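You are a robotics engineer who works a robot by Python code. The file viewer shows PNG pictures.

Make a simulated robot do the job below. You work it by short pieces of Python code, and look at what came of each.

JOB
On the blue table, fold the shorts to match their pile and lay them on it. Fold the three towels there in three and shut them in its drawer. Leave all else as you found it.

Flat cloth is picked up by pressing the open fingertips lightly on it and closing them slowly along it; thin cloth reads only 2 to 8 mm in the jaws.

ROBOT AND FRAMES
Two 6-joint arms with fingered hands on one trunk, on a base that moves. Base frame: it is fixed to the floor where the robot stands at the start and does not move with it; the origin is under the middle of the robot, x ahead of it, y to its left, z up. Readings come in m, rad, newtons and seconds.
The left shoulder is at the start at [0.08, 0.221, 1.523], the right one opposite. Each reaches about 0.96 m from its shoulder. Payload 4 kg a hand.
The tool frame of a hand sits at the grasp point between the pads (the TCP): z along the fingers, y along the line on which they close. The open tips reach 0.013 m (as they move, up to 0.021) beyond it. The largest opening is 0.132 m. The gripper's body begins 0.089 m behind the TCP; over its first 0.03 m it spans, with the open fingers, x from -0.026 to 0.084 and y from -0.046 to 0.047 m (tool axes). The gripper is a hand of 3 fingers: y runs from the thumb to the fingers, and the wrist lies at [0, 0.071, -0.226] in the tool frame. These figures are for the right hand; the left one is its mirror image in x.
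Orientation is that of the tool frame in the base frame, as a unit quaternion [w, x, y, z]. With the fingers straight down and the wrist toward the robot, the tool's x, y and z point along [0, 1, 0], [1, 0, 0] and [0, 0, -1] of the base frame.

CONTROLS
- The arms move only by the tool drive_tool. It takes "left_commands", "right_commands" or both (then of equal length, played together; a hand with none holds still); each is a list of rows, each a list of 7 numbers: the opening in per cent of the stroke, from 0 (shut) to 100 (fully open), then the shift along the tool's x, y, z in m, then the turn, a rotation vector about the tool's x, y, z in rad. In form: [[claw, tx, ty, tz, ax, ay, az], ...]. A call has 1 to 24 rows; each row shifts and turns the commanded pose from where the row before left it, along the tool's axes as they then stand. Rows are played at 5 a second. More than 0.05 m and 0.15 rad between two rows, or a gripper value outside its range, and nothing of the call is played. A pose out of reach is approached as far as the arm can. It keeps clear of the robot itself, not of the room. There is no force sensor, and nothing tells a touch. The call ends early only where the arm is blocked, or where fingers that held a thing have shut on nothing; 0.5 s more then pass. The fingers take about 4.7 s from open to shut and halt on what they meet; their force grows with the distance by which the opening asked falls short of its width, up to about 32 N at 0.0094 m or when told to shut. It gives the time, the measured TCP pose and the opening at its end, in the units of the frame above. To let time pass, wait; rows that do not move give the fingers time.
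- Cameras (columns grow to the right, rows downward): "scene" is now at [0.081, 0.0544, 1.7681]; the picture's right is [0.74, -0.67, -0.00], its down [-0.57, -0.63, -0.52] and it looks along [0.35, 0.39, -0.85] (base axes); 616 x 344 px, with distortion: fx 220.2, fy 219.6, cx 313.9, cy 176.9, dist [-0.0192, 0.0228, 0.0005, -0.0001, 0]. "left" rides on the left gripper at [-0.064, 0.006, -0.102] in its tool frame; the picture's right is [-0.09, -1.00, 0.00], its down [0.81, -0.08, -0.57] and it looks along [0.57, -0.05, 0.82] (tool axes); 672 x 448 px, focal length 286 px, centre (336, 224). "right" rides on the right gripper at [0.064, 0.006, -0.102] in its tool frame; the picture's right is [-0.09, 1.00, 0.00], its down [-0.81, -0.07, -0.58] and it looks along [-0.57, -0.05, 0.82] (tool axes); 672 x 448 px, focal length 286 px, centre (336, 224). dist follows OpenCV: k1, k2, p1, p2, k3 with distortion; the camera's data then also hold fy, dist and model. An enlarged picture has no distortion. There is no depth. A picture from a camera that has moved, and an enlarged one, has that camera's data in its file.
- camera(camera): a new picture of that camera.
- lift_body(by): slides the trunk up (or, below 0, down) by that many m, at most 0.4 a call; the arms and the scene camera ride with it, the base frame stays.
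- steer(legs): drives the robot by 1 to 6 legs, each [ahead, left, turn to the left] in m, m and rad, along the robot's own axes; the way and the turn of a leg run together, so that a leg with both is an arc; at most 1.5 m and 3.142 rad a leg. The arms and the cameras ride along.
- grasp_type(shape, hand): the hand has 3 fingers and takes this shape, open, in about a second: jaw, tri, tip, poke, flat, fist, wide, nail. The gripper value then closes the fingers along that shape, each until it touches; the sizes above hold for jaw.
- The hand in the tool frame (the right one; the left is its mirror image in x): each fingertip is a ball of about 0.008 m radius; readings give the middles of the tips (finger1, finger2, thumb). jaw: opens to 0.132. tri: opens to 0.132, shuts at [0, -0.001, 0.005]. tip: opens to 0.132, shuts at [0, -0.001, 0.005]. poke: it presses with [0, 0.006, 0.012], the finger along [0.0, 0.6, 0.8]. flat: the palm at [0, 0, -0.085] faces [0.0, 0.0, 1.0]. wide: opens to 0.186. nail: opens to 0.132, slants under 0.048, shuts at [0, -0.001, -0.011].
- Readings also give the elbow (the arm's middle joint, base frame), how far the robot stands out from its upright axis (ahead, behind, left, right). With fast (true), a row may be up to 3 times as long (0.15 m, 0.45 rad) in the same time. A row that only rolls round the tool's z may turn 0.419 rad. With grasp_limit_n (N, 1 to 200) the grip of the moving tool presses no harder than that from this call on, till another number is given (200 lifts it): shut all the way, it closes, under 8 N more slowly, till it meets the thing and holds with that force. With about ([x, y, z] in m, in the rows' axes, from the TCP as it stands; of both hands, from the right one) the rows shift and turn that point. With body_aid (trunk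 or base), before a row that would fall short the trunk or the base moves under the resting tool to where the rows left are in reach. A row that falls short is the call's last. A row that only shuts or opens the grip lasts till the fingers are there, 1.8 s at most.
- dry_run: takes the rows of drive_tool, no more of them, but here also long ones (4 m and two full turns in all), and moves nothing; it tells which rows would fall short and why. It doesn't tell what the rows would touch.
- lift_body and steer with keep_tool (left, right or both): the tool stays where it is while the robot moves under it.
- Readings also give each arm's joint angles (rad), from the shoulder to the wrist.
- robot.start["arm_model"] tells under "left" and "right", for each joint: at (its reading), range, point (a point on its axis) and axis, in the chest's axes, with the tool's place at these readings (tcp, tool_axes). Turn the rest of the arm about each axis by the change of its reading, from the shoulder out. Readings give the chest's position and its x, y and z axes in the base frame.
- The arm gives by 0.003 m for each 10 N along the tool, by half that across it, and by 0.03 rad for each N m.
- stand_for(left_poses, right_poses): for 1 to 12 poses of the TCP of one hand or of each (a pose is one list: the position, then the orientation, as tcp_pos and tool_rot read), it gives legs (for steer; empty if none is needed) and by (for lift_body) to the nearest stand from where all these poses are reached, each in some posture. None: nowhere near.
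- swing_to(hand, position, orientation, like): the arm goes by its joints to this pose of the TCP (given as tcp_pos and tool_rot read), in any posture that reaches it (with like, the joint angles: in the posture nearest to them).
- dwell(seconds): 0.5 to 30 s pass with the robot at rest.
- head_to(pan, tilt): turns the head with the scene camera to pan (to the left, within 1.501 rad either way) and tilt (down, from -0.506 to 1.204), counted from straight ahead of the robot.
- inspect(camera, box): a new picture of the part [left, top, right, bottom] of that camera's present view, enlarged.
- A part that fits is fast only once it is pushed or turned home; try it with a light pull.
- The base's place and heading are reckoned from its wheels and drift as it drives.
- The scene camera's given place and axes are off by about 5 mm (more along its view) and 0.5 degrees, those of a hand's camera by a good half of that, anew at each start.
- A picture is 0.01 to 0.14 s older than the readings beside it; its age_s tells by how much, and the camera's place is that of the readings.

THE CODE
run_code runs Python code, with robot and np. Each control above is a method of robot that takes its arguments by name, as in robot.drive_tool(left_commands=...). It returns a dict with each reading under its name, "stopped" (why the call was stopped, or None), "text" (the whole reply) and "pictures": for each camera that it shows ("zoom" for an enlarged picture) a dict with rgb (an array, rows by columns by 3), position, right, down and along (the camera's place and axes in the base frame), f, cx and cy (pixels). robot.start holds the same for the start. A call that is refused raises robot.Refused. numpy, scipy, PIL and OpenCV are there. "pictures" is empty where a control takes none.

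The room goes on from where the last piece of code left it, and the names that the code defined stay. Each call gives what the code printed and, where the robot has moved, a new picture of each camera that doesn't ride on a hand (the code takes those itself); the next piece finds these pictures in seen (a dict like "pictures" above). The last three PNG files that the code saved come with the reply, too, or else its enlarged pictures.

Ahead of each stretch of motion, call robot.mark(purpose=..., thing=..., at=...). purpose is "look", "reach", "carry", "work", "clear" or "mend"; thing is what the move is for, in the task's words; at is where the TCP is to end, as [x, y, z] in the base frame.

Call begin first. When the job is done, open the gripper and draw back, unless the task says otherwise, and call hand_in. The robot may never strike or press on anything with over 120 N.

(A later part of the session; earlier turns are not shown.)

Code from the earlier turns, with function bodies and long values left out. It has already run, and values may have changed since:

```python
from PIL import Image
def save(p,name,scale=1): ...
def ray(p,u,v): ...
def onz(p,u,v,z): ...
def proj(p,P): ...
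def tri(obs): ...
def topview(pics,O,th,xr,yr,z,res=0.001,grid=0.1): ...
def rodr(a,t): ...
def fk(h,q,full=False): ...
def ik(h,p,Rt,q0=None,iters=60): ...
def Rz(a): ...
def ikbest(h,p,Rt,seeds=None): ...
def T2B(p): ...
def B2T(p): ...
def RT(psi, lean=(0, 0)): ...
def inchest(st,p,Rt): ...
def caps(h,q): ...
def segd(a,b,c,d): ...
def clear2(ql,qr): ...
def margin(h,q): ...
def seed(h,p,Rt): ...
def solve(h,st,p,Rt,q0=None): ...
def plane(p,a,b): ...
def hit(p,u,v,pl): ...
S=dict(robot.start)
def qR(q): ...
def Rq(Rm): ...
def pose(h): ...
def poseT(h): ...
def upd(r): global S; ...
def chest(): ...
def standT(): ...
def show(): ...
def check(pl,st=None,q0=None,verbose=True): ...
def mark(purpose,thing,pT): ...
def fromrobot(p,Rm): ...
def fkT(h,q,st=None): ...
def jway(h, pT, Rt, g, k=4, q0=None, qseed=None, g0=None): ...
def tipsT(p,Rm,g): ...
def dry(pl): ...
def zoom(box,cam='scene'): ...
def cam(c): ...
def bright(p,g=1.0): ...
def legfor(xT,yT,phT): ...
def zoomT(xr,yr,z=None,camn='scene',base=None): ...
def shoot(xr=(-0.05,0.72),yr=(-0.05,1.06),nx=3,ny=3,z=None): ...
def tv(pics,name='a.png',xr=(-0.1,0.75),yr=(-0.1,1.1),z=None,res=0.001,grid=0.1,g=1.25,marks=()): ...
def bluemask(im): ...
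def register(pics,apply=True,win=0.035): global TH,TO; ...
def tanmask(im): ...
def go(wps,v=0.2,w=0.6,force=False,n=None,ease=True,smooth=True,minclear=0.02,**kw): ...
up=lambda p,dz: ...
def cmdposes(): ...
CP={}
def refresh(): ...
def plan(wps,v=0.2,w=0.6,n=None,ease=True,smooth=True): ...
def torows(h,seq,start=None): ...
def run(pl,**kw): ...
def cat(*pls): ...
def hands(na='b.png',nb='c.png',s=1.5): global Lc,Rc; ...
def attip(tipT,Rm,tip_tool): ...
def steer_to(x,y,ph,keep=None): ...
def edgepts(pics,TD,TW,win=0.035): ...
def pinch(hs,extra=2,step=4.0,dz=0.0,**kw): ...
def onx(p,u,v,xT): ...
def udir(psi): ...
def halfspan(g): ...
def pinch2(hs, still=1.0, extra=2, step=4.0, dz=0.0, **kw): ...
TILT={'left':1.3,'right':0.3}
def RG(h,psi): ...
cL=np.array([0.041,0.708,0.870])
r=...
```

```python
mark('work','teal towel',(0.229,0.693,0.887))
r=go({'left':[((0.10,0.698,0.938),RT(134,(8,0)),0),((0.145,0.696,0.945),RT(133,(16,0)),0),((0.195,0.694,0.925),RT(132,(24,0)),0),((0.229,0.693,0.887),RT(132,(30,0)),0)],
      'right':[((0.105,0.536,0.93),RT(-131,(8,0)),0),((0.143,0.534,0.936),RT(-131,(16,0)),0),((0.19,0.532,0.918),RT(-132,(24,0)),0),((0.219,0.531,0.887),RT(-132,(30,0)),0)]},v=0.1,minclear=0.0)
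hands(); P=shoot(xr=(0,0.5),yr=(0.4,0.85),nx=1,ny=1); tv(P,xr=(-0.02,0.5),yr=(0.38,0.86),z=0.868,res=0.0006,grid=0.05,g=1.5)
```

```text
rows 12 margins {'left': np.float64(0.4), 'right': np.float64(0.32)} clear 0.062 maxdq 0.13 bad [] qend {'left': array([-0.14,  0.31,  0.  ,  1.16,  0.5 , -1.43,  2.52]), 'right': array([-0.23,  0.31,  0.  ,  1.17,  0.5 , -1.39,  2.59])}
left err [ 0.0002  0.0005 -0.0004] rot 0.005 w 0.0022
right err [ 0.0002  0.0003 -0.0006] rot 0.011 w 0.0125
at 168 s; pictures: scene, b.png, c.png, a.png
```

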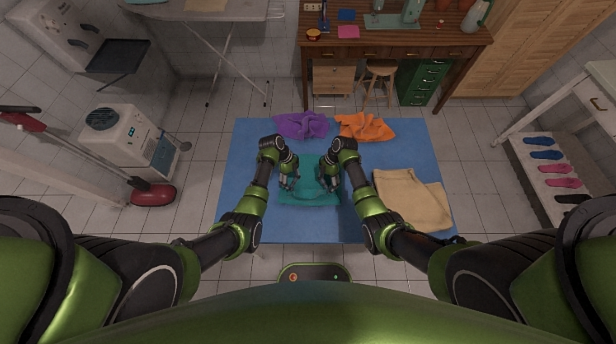

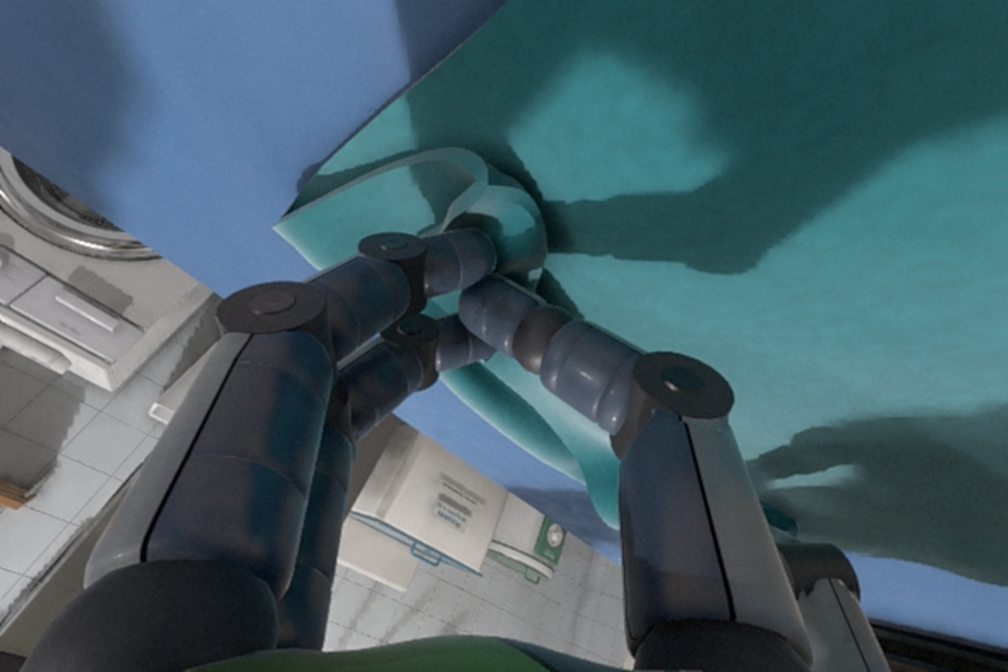

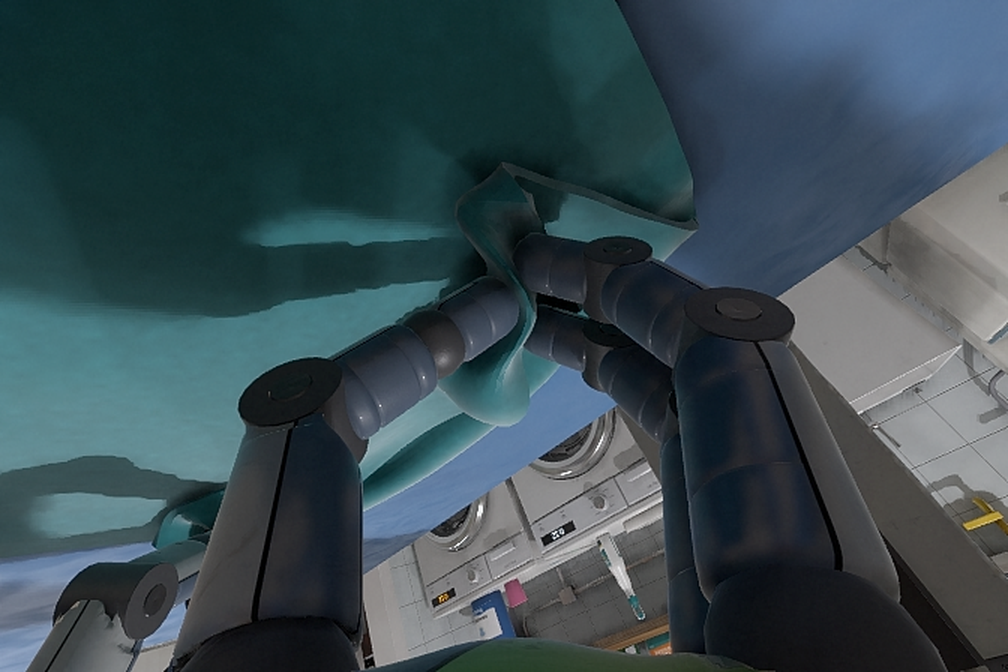

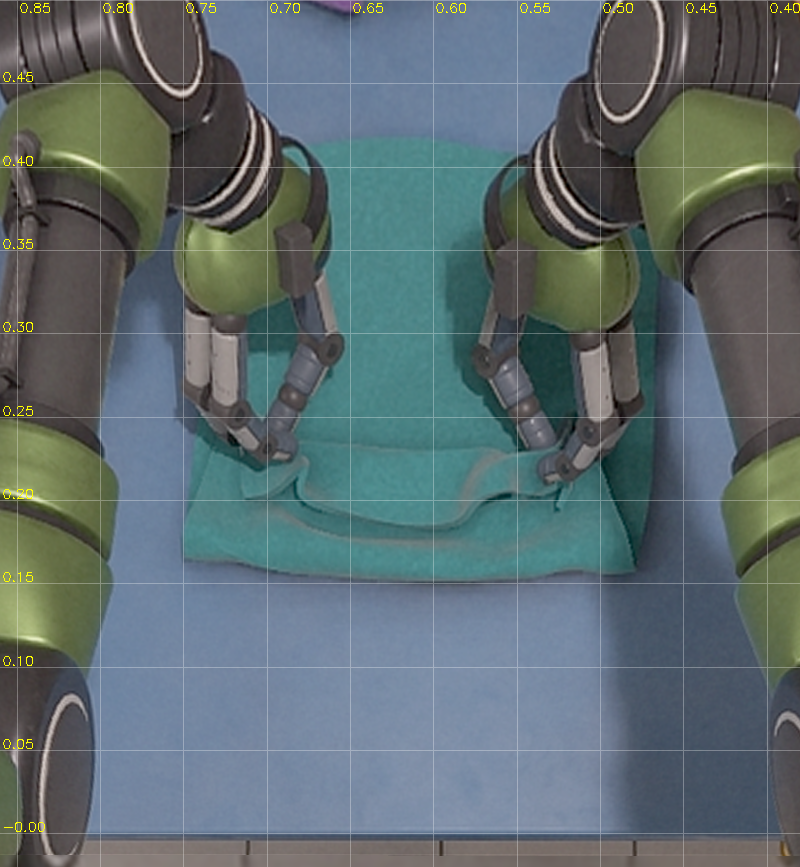

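```python
refresh(); pL,RL=CP['left']; pR,RR=CP['right']
mark('clear','teal towel',pL+[0.025,0,0.02])
r=go({'left':[(pL+[0.008,0,0.006],RL,22),(pL+[0.03,0.0,0.014],RT(132,(22,0)),40)],'right':[(pR+[0.008,0,0.006],RR,22),(pR+[0.03,0,0.014],RT(-132,(22,0)),40)]},v=0.08,ease=False,minclear=0.0)
hands(); P=shoot(xr=(0,0.5),yr=(0.4,0.85),nx=1,ny=1); tv(P,xr=(-0.02,0.5),yr=(0.38,0.86),z=0.868,res=0.0006,grid=0.05,g=1.5)
```

```text
rows 10 margins {'left': np.float64(0.48), 'right': np.float64(0.41)} clear 0.062 maxdq 0.03 bad [] qend {'left': array([-0.14,  0.3 ,  0.  ,  1.25,  0.49, -1.37,  2.49]), 'right': array([-0.23,  0.29,  0.  ,  1.25,  0.47, -1.33,  2.56])}
left err [ 0.0001 -0.     -0.0009] rot 0.005 w 0.0527
right err [ 0.0002  0.0001 -0.0006] rot 0.010 w 0.0527
at 172 s; pictures: scene, b.png, c.png, a.png
```

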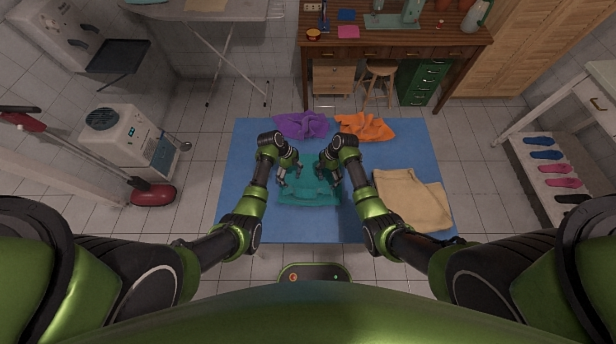

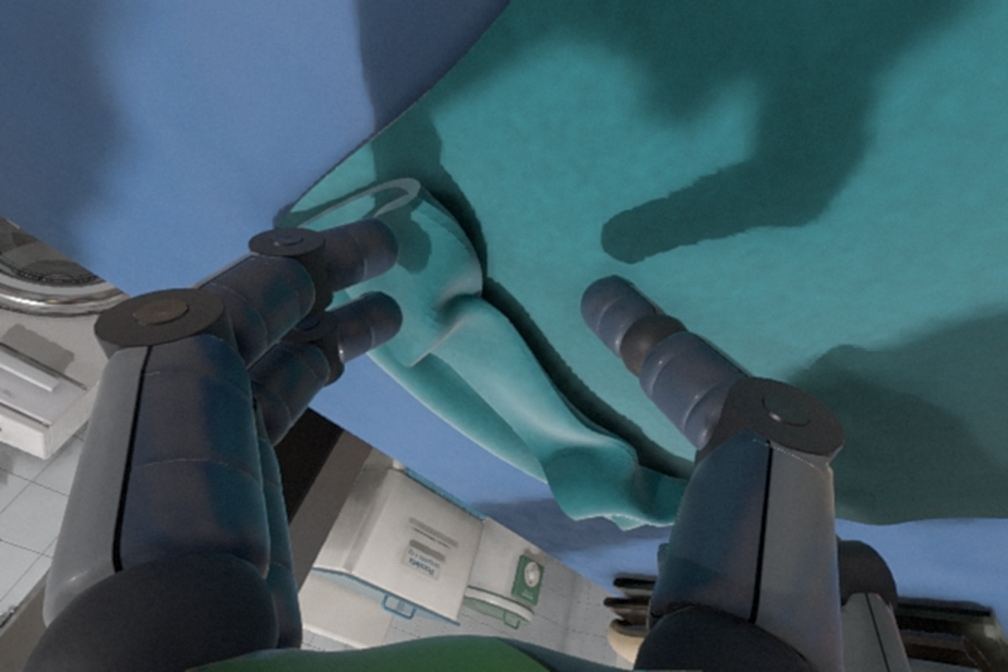

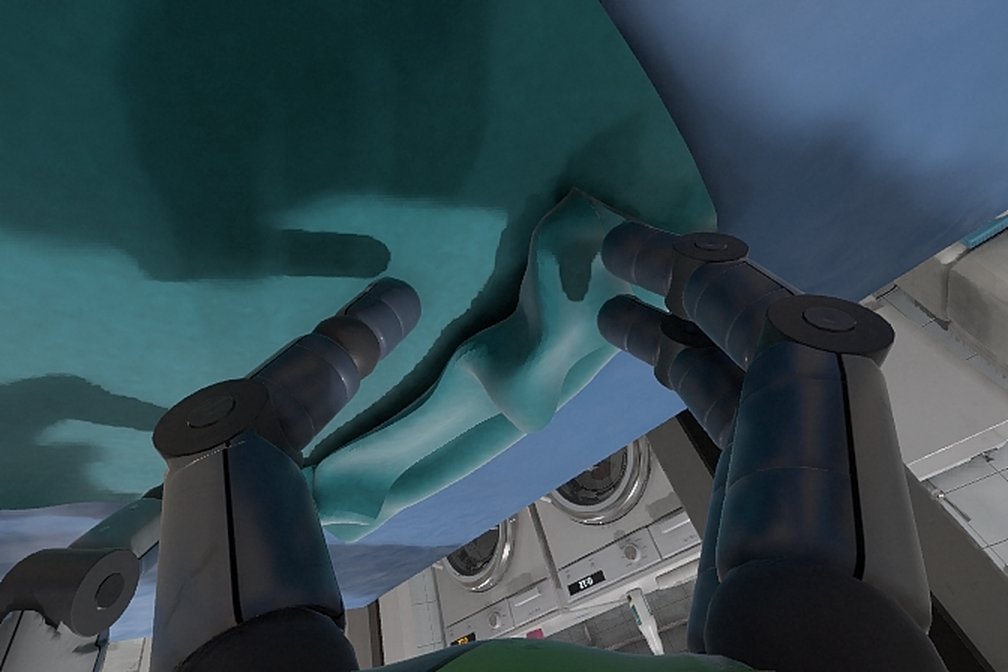

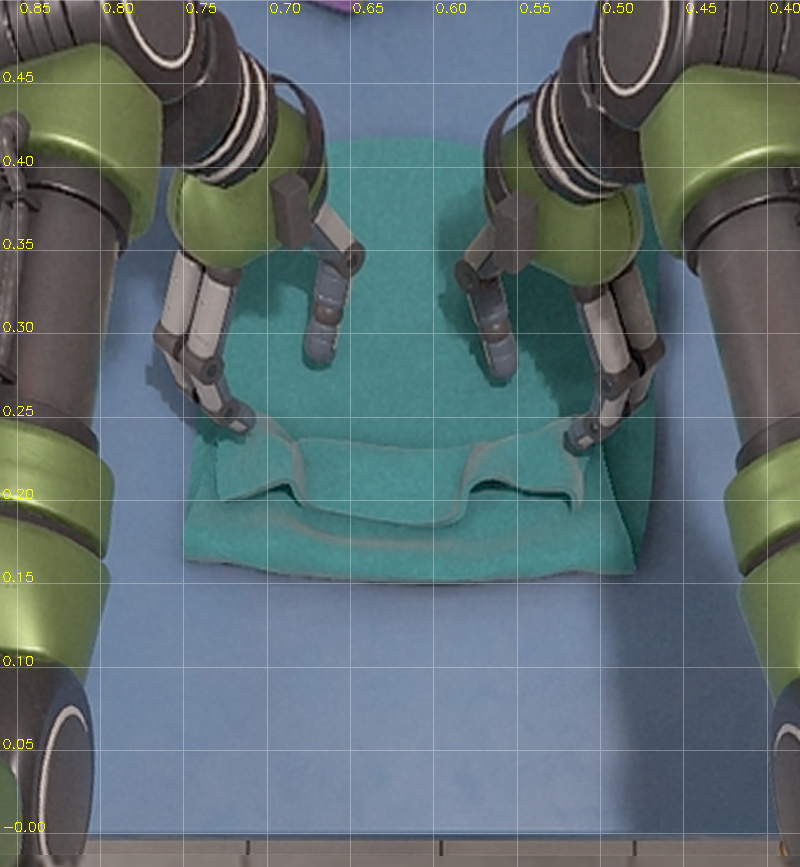

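```python
def ftip(g): return (0,halfspan(g),0.0045)
g=32; RL=RT(138,(-12,6)); RR=RT(-134,(-12,-6))
def fp(x,y,z,Rm): return attip((x,y,z),Rm,ftip(g))
yl,yr_=0.708,0.535
mark('work','teal towel',fp(0.30,yl,0.879,RL))
r=go({'left':[(fp(0.195,yl+0.004,0.915,RT(136,(0,2))),RT(136,(0,2)),g),(fp(0.175,yl,0.895,RL),RL,g),(fp(0.18,yl,0.882,RL),RL,g),(fp(0.24,yl,0.881,RL),RL,g),(fp(0.295,yl+0.004,0.880,RL),RL,g)],
      'right':[(fp(0.19,yr_-0.004,0.915,RT(-133,(0,-2))),RT(-133,(0,-2)),g),(fp(0.172,yr_,0.895,RR),RR,g),(fp(0.177,yr_,0.882,RR),RR,g),(fp(0.237,yr_,0.881,RR),RR,g),(fp(0.29,yr_-0.008,0.880,RR),RR,g)]},v=0.08,minclear=0.0)
hands(); P=shoot(xr=(0,0.5),yr=(0.4,0.85),nx=1,ny=1); tv(P,xr=(-0.02,0.5),yr=(0.38,0.86),z=0.868,res=0.0006,grid=0.05,g=1.5)
```

```text
rows 16 margins {'left': np.float64(0.5), 'right': np.float64(0.41)} clear 0.046 maxdq 0.17 bad [] qend {'left': array([-0.12,  0.07,  0.  ,  1.44,  0.64, -0.78,  2.22]), 'right': array([-0.26,  0.09,  0.  ,  1.42,  0.58, -0.74,  2.29])}
left err [-0.0001  0.0001  0.0001] rot 0.006 w 0.043
right err [-0.0004  0.0006 -0.0004] rot 0.011 w 0.0424
at 175 s; pictures: scene, b.png, c.png, a.png
```

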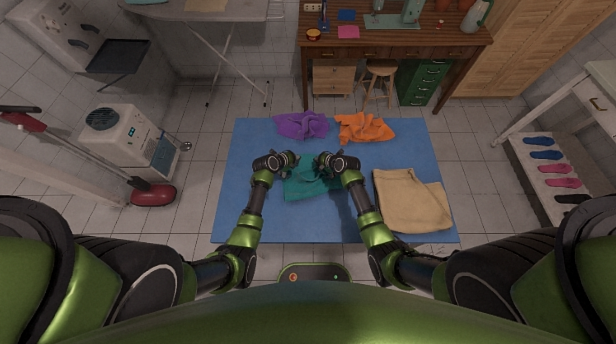

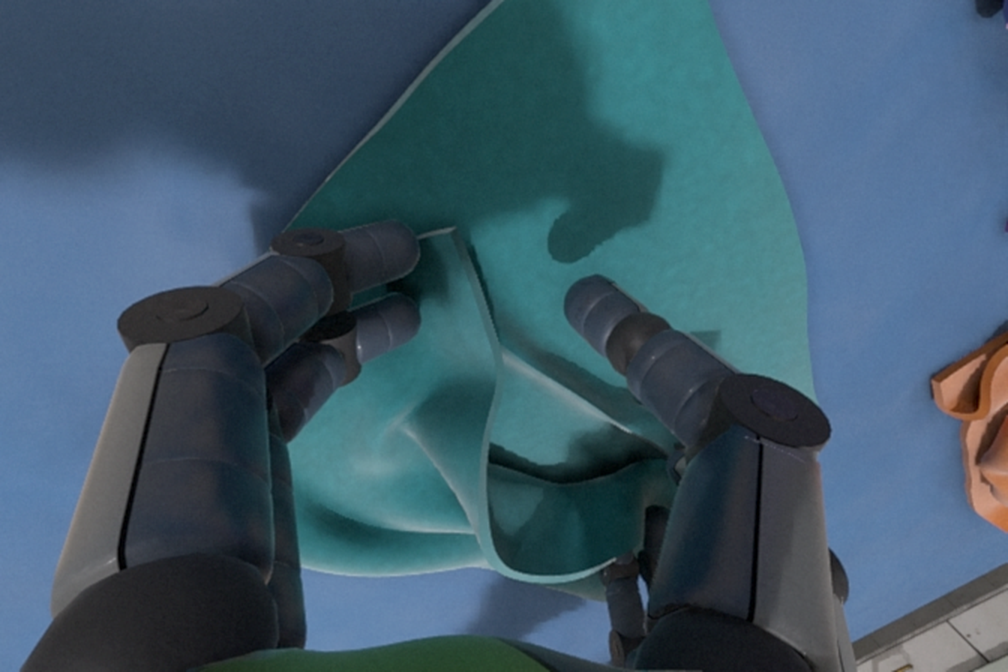

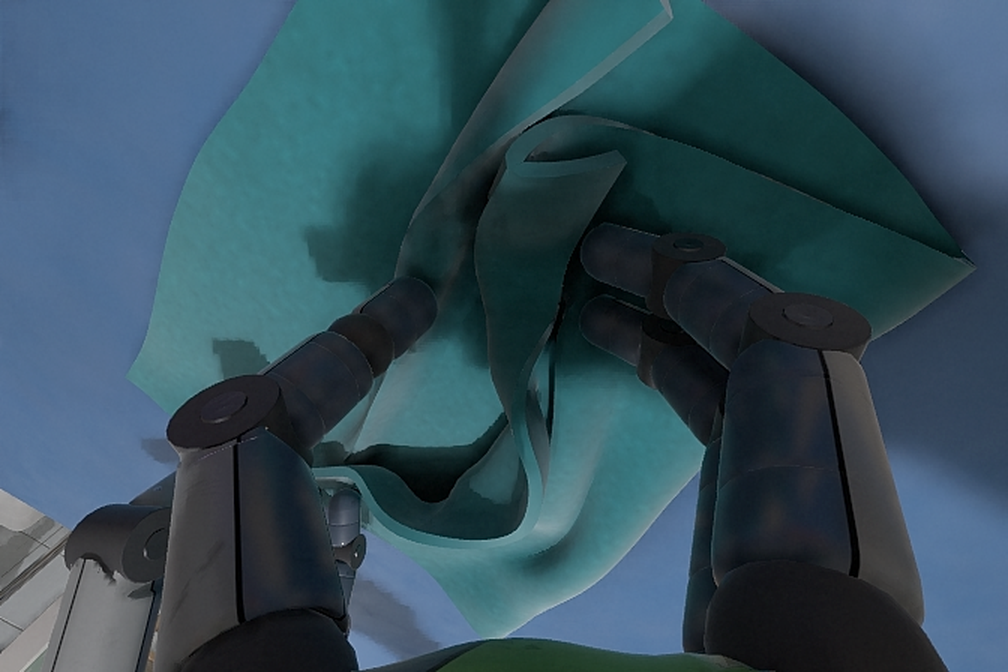

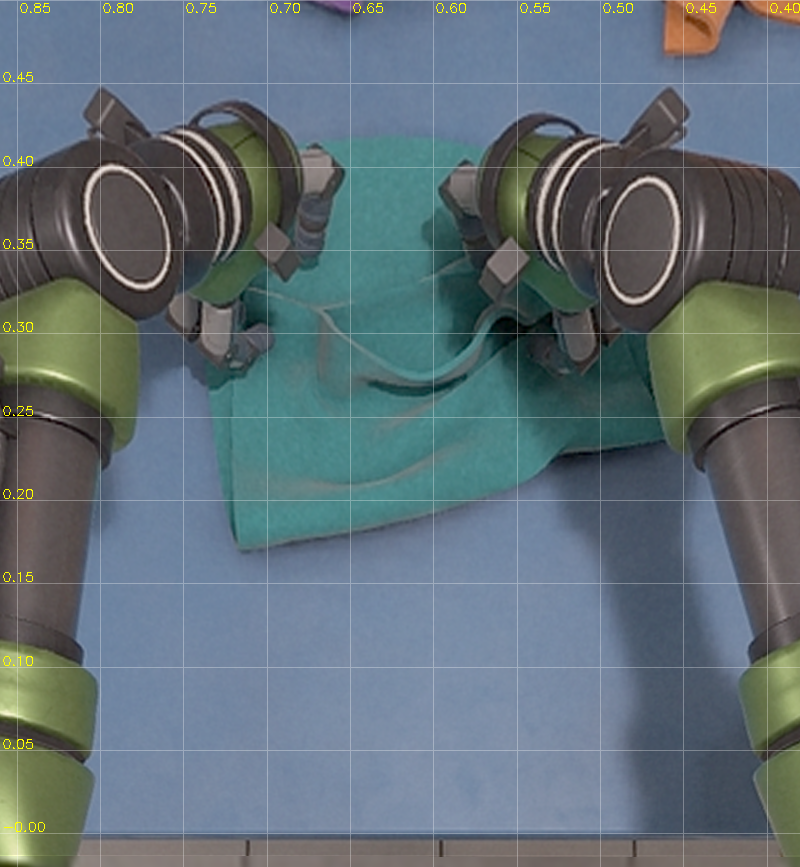

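```python
za=zoomT((0.2,0.42),(0.44,0.78),0.88); save(bright(za,1.6),'a.png',2)
save(bright(Lc,1.6),'b.png',2); save(bright(Rc,1.8),'c.png',2)
for h in ('left','right'):
    p,Rm=poseT(h); print(h,p,[ (p+Rm@np.array(t)).round(4) for t in S[h+'_fingertips']])
for z in (0.875,0.885,0.895,0.905):
    print(z,'Lcorner',B2T(onz(Lc,455/1.5,230/1.5,z))[:2],'Ledge',B2T(onz(Lc,499/1.5,345/1.5,z))[:2],'Rcorner',B2T(onz(Rc,621/1.5,153/1.5,z))[:2],'Rbend',B2T(onz(Rc,510/1.5,160/1.5,z))[:2])
```

```text
left [0.3156 0.6928 0.8912] [array([0.3037, 0.7203, 0.8806]), array([0.2876, 0.7032, 0.8788]), array([0.3381, 0.6728, 0.894 ])]
right [0.3089 0.5484 0.8906] [array([0.2996, 0.5202, 0.8802]), array([0.2823, 0.5374, 0.8777]), array([0.3308, 0.5708, 0.8935])]
0.875 Lcorner [0.3204 0.714 ] Ledge [0.3057 0.6738] Rcorner [0.3171 0.4999] Rbend [0.3367 0.5206]
0.885 Lcorner [0.3215 0.7174] Ledge [0.3081 0.6806] Rcorner [0.3183 0.499 ] Rbend [0.3362 0.5179]
0.895 Lcorner [0.3227 0.7208] Ledge [0.3104 0.6873] Rcorner [0.3195 0.4981] Rbend [0.3358 0.5153]
0.905 Lcorner [0.3238 0.7241] Ledge [0.3128 0.6941] Rcorner [0.3207 0.4972] Rbend [0.3354 0.5127]
at 175 s; pictures: a.png, b.png, c.png
```

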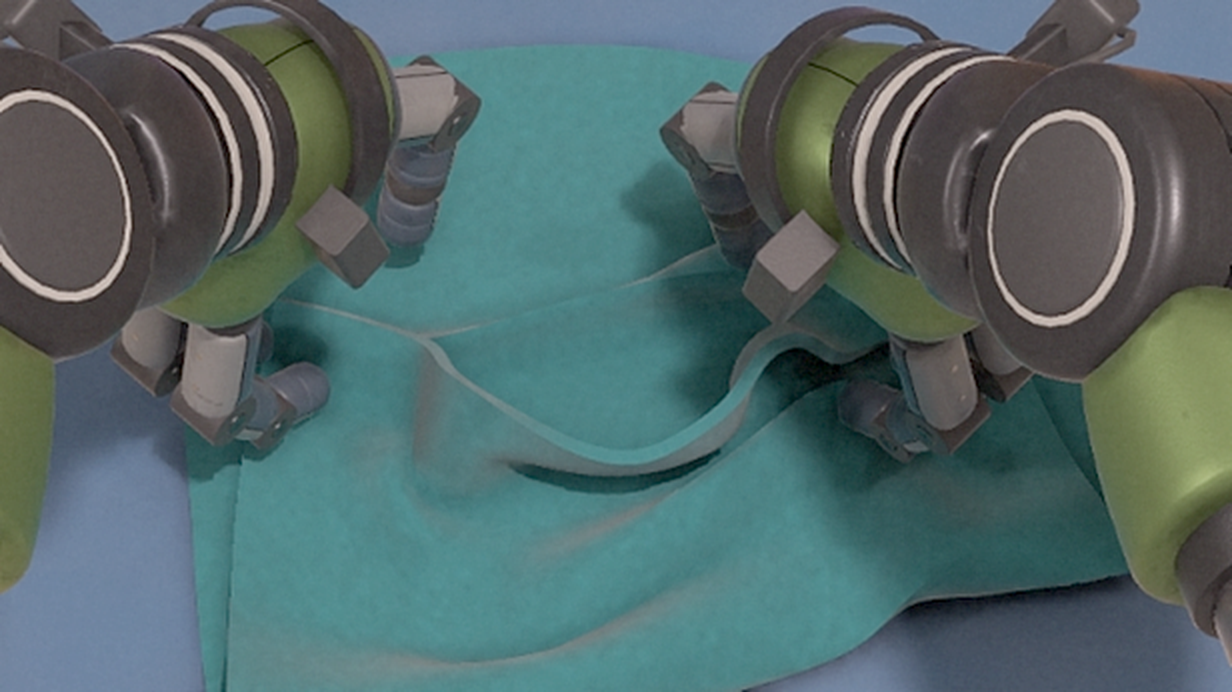

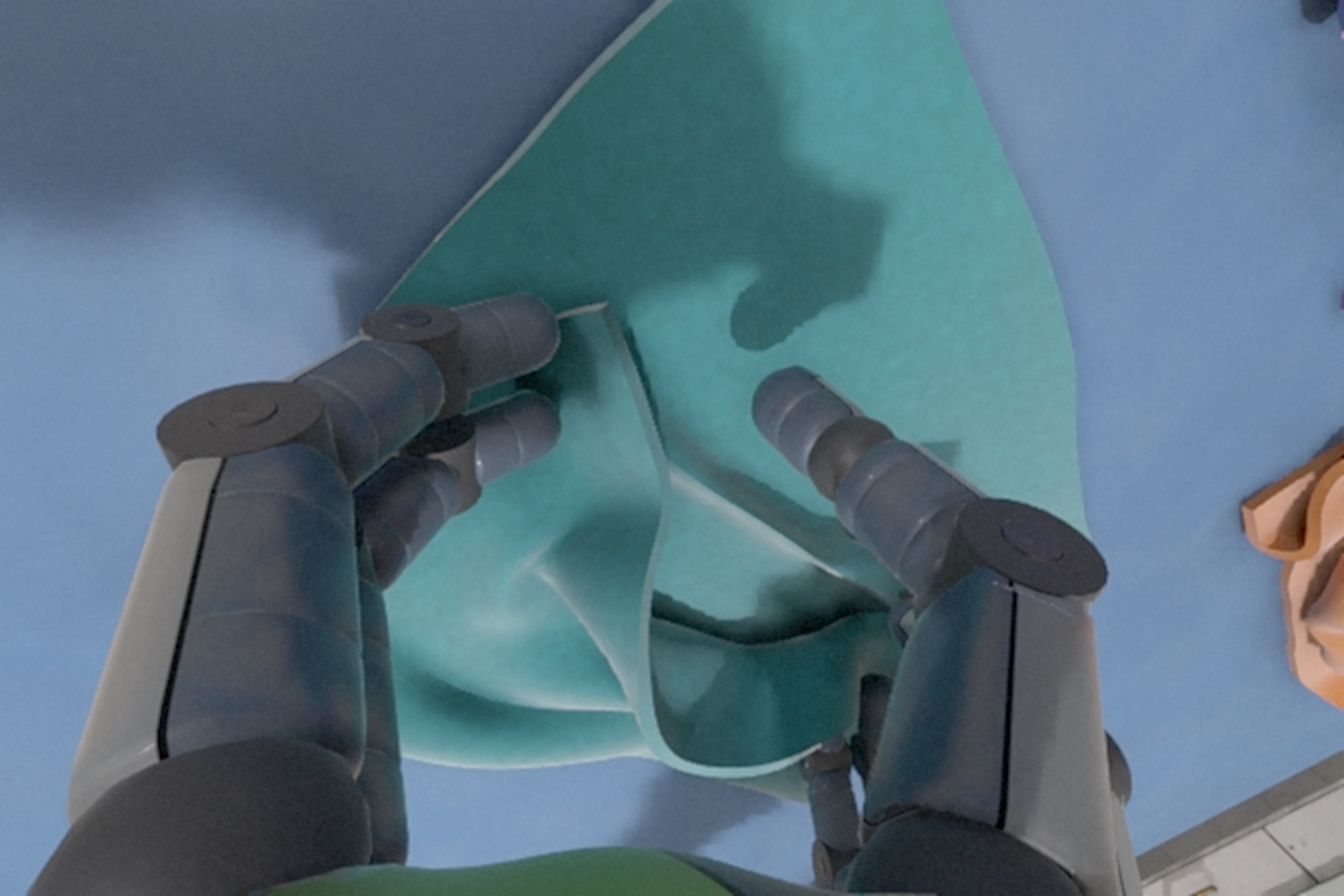

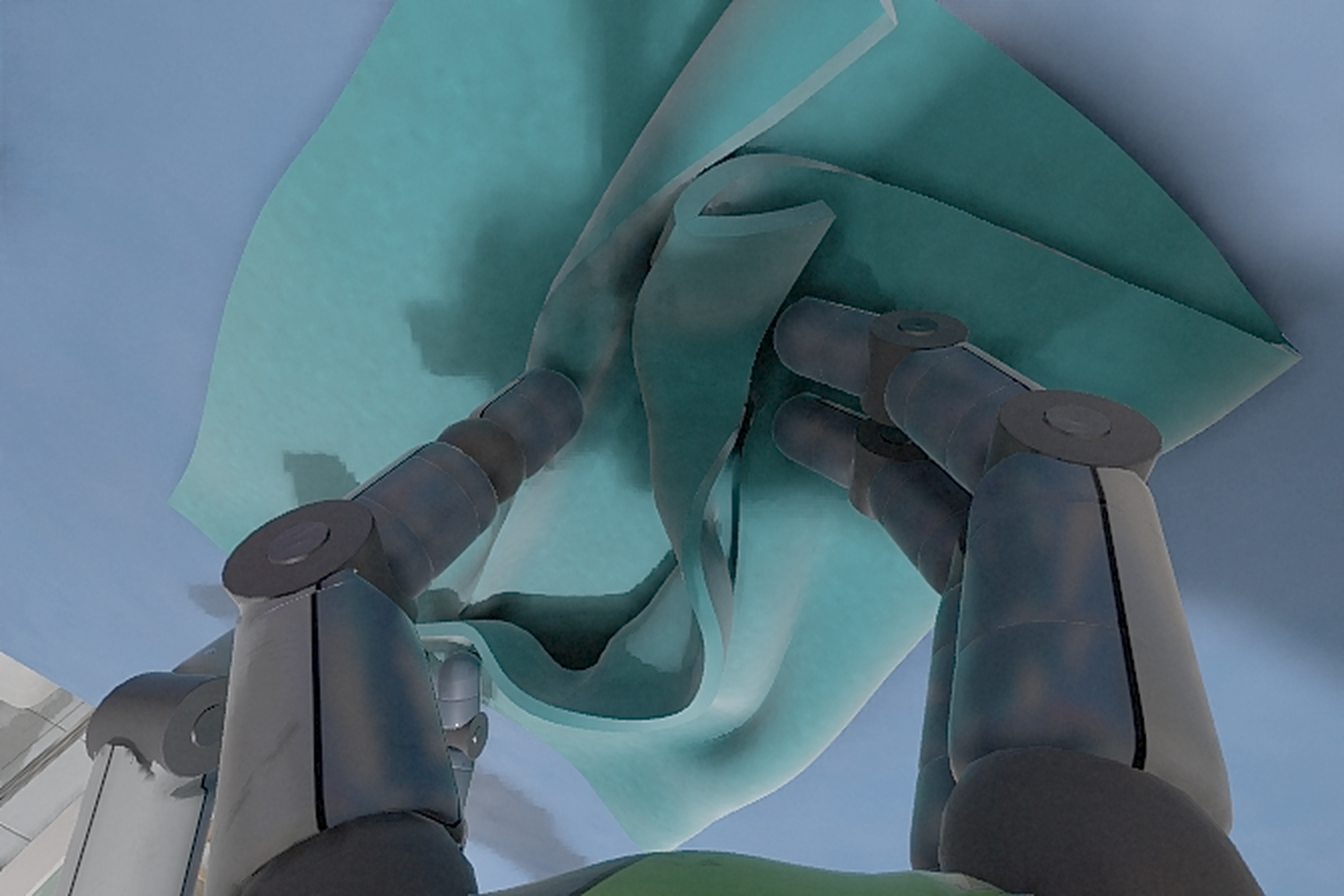

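```python
refresh(); pL,RL=CP['left']; pR,RR=CP['right']
mark('mend','teal towel',(0.385,0.70,0.93))
r=go({'left':[(pL+[0,0,0.015],RL,32),(pL+[0.01,0.01,0.035],RT(136,(-6,3)),38),((0.36,0.715,0.94),RT(135),45),((0.375,0.712,0.935),RT(135),45)],
      'right':[(pR+[-0.03,0.003,0],RR,32),(pR+[-0.065,0.006,0],RR,32),(pR+[-0.06,0,0.04],RT(-134,(-6,-3)),38),((0.36,0.50,0.935),RT(-135),45)]},v=0.12,minclear=0.0)
hands()
a=tv([Lc],'a.png',xr=(0.28,0.46),yr=(0.60,0.78),z=0.864,res=0.0003,grid=0.02,g=1.5); b=tv([Rc],'a.png',xr=(0.28,0.46),yr=(0.42,0.60),z=0.864,res=0.0003,grid=0.02,g=1.7)
Image.fromarray(np.hstack([a,b])).save('a.png')
```

```text
rows 12 margins {'left': np.float64(0.64), 'right': np.float64(0.48)} clear 0.065 maxdq 0.15 bad [] qend {'left': array([-0.1 ,  0.36,  0.  ,  1.25,  0.48, -1.08,  2.34]), 'right': array([-0.16,  0.33,  0.  ,  1.3 ,  0.44, -1.07,  2.41])}
left err [ 0.0007  0.0006 -0.0003] rot 0.005 w 0.0587
right err [0.0009 0.0006 0.0002] rot 0.012 w 0.0582
at 178 s; pictures: scene, b.png, c.png, a.png
```

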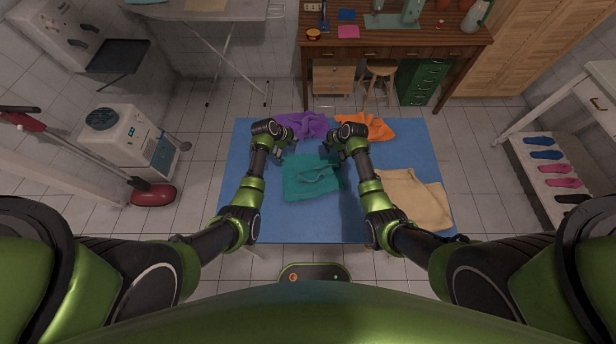

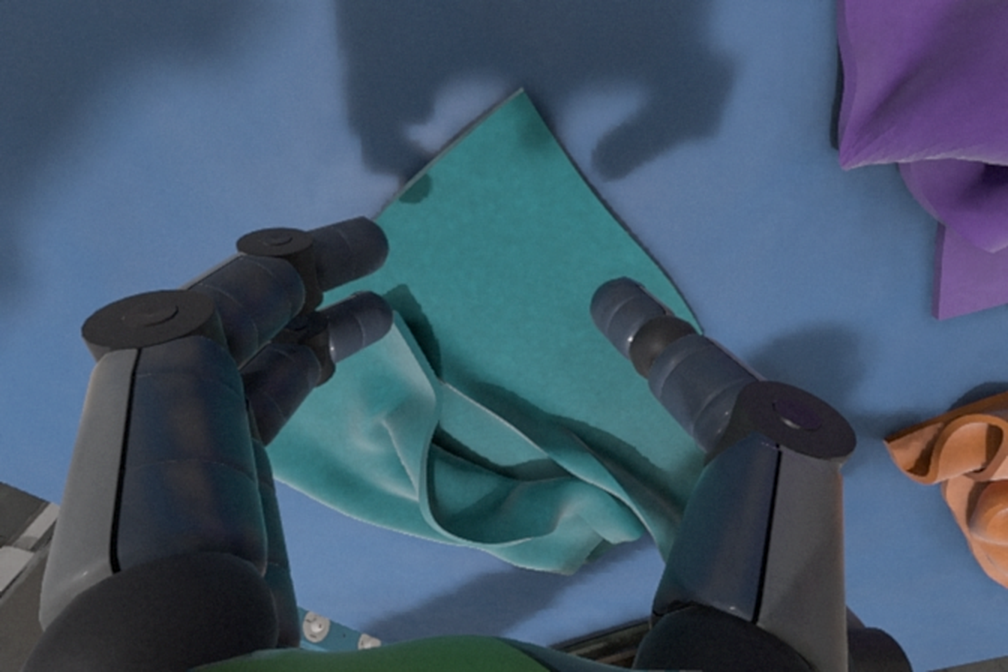

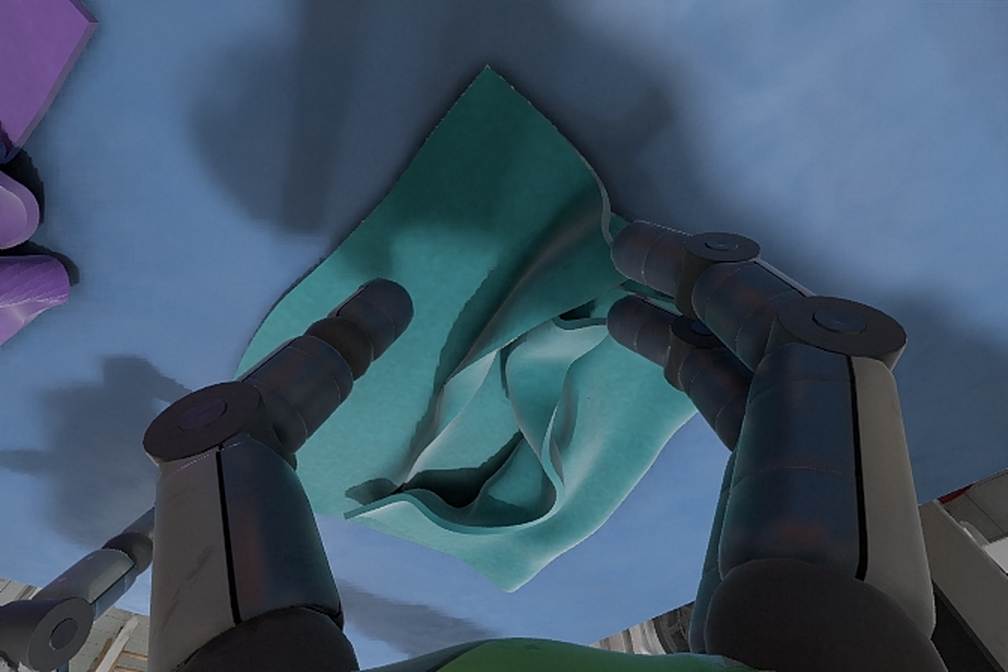

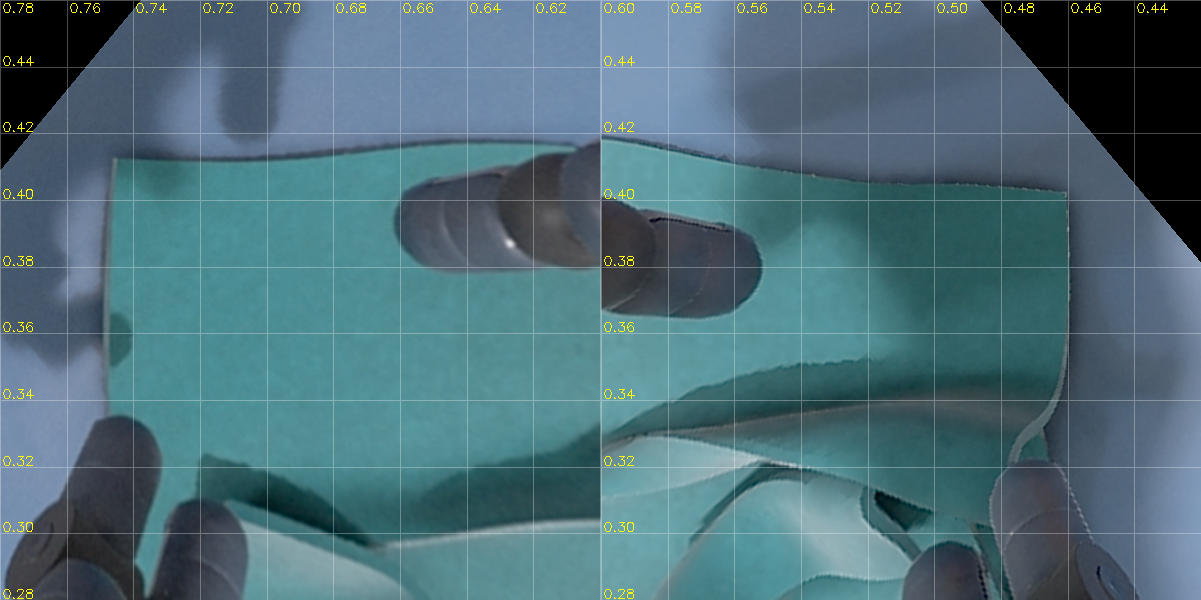

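```python
cL=np.array([0.378,0.703,0.870]); cR=np.array([0.372,0.503,0.8705])
mark('reach','teal towel',cL)
r=go({'left':[(up(cL,0.022),RG('left',125),50),(cL,RG('left',125),50)],'right':[(up(cR,0.025)+[0.003,0,0],RG('right',-120),50),(cR,RG('right',-120),50)]},v=0.1,minclear=0.0)
if r:
    pinch2(('left','right'),still=0.7); hands(); show()
```

```text
rows 6 margins {'left': np.float64(0.57), 'right': np.float64(0.57)} clear 0.098 maxdq 0.14 bad [] qend {'left': array([-0.1 ,  0.45,  0.  ,  0.92,  0.61, -0.98,  2.04]), 'right': array([-0.14,  0.45,  0.  ,  0.92,  0.64, -1.  ,  1.98])}
left err [ 0.0008 -0.0003  0.0061] rot 0.010 w 0.0648
right err [0.0017 0.0002 0.0069] rot 0.015 w 0.0648
left err [ 0.0011 -0.0004  0.0031] rot 0.004 w 0.0145
right err [0.0001 0.0001 0.0013] rot 0.013 w 0.0128
left T [0.3914 0.6856 0.8734] z [-0.01  0.02 -1.  ] psi 125 w 0.0145 q [-0.138, 0.499, 0.0, 0.855, 0.597, -0.946, 2.065]
right T [0.3826 0.5215 0.8722] z [-0.01 -0.01 -1.  ] psi -120 w 0.0128 q [-0.173, 0.499, 0.0, 0.852, 0.628, -0.976, 1.997]
stand [-0.261  0.594 -0.143  1.523] t 183.7
at 184 s; pictures: scene, b.png, c.png
```

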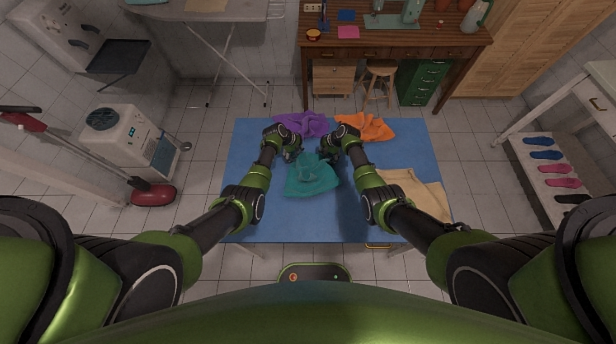

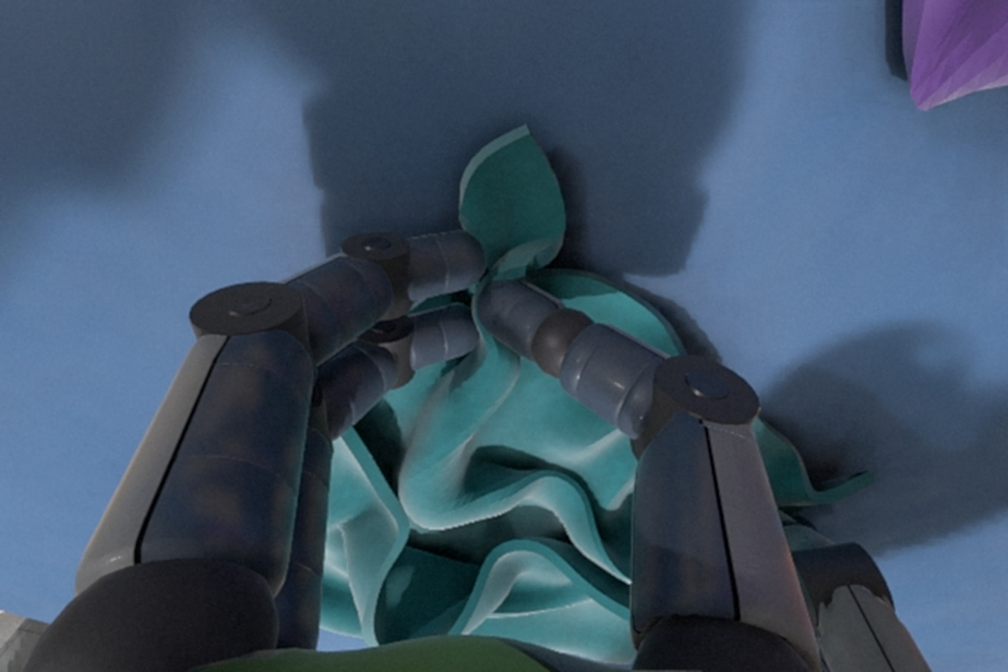

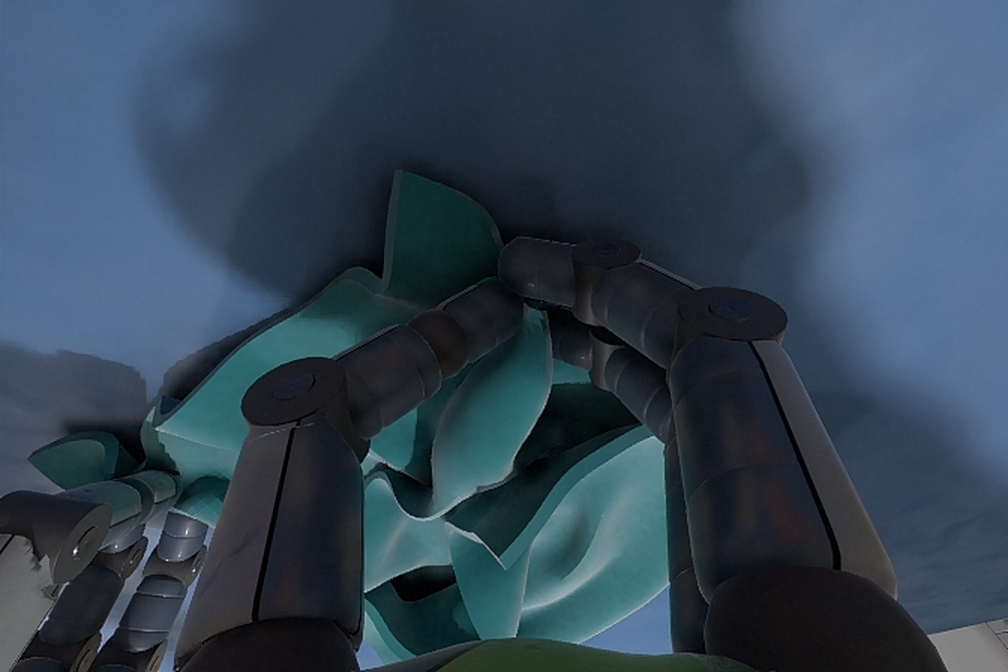

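```python
mark('carry','teal towel',(0.34,0.69,1.29))
r=go({'left':[((0.375,0.69,0.99),RT(125),0)],'right':[((0.368,0.517,0.99),RT(-120),0)]},v=0.13,minclear=0.0)
hands(); save(bright(zoom([255,90,375,210]),1.5),'a.png',2); print(S['right_fingertips'])
```

```text
rows 7 margins {'left': np.float64(0.52), 'right': np.float64(0.52)} clear 0.062 maxdq 0.11 bad [] qend {'left': array([-0.12,  0.39,  0.  ,  1.36,  0.52, -1.28,  2.28]), 'right': array([-0.17,  0.4 ,  0.  ,  1.35,  0.54, -1.3 ,  2.23])}
left err [0.0007 0.0006 0.0005] rot 0.005 w 0.0127
right err [ 0.0003  0.0003 -0.0003] rot 0.015 w 0.0106
[[0.0114, 0.0016, -0.0002], [-0.0124, 0.0109, 0.0032], [0.0004, -0.0017, -0.0019]]
at 186 s; pictures: scene, b.png, c.png, a.png
```

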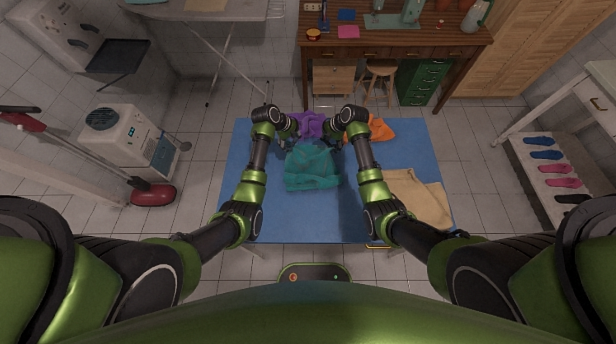

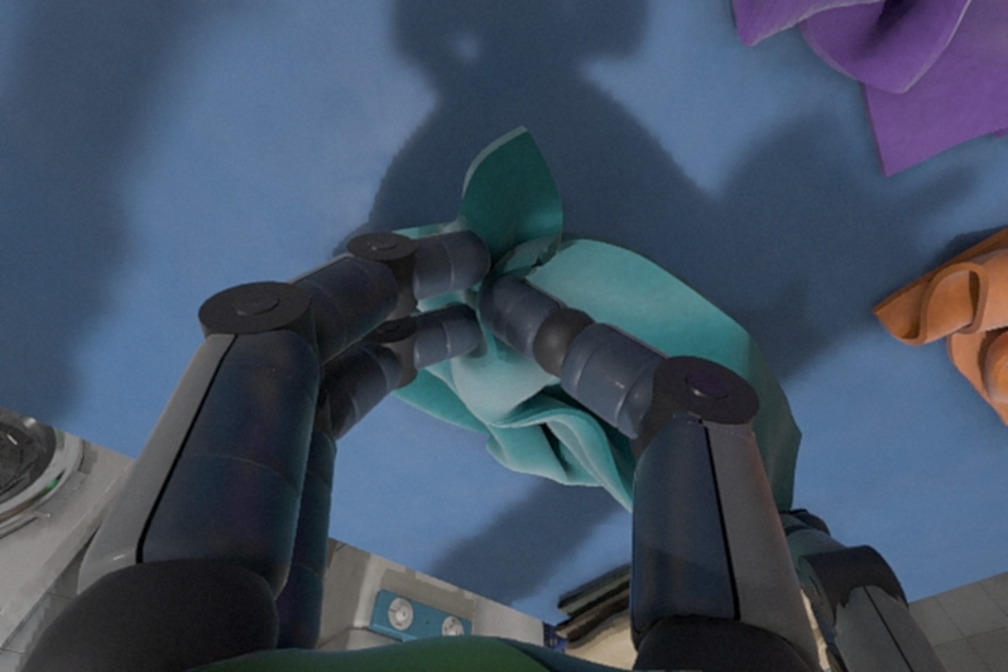

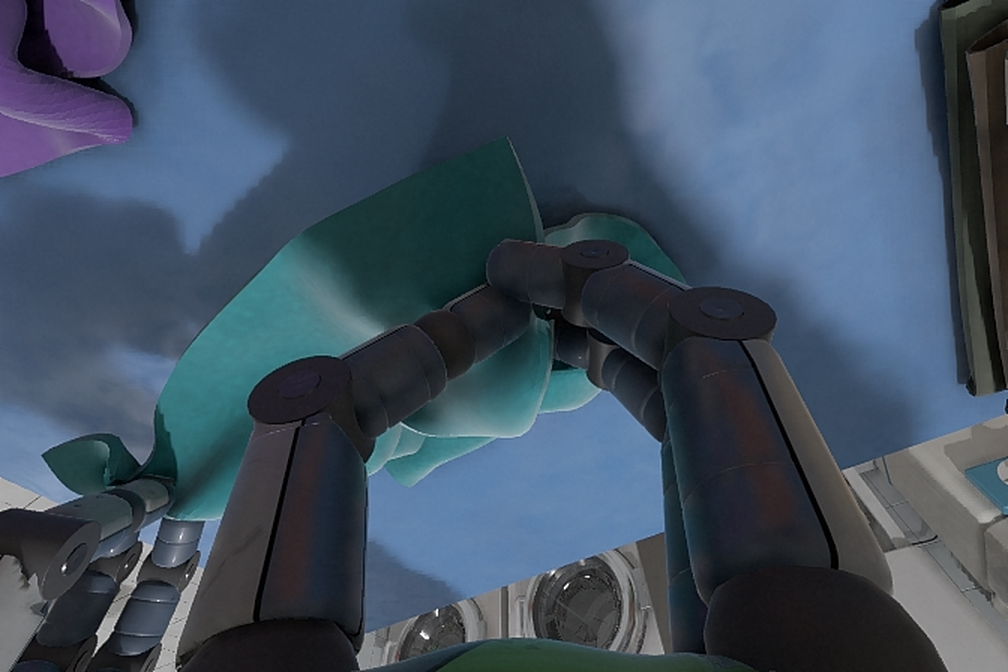

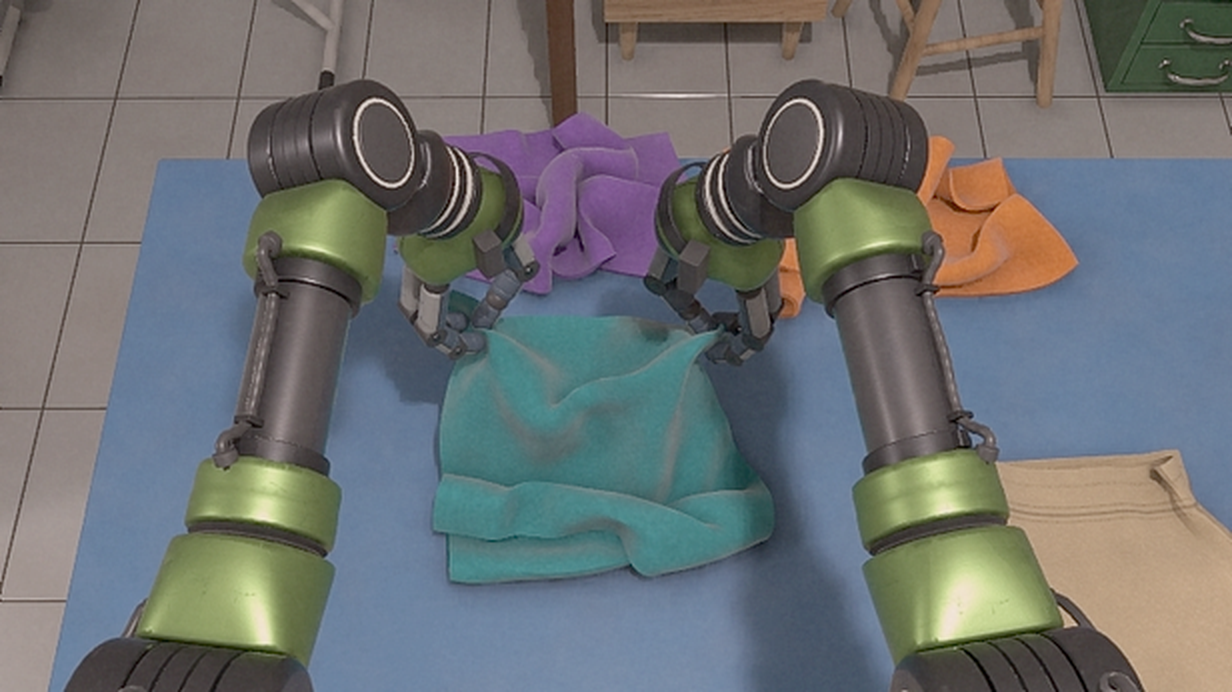

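```python
mark('carry','teal towel',(0.35,0.70,1.28))
r=go({'left':[((0.355,0.698,1.13),RT(122,(-6,0)),0),((0.35,0.702,1.28),RT(120,(-18,0)),0)],'right':[((0.352,0.505,1.115),RT(-118,(-6,0)),0),((0.35,0.498,1.262),RT(-118,(-18,0)),0)]},v=0.16,minclear=0.0)
hands(); zq=zoom([245,60,385,200]); save(bright(zq,1.5),'a.png',2); print(S['right_fingertips'])
```

```text
rows 12 margins {'left': np.float64(0.23), 'right': np.float64(0.26)} clear 0.075 maxdq 0.09 bad [] qend {'left': array([-0.11,  0.51,  0.  ,  2.06,  0.53, -1.78,  2.44]), 'right': array([-0.15,  0.48,  0.  ,  2.04,  0.51, -1.74,  2.4 ])}
left err [ 0.0012 -0.0001  0.0003] rot 0.005 w 0.0122
right err [0.0014 0.0025 0.0003] rot 0.011 w 0.0106
[[0.0114, 0.0016, -0.0002], [-0.0124, 0.0109, 0.0032], [0.0004, -0.0017, -0.0019]]
at 191 s; pictures: scene, b.png, c.png, a.png
```

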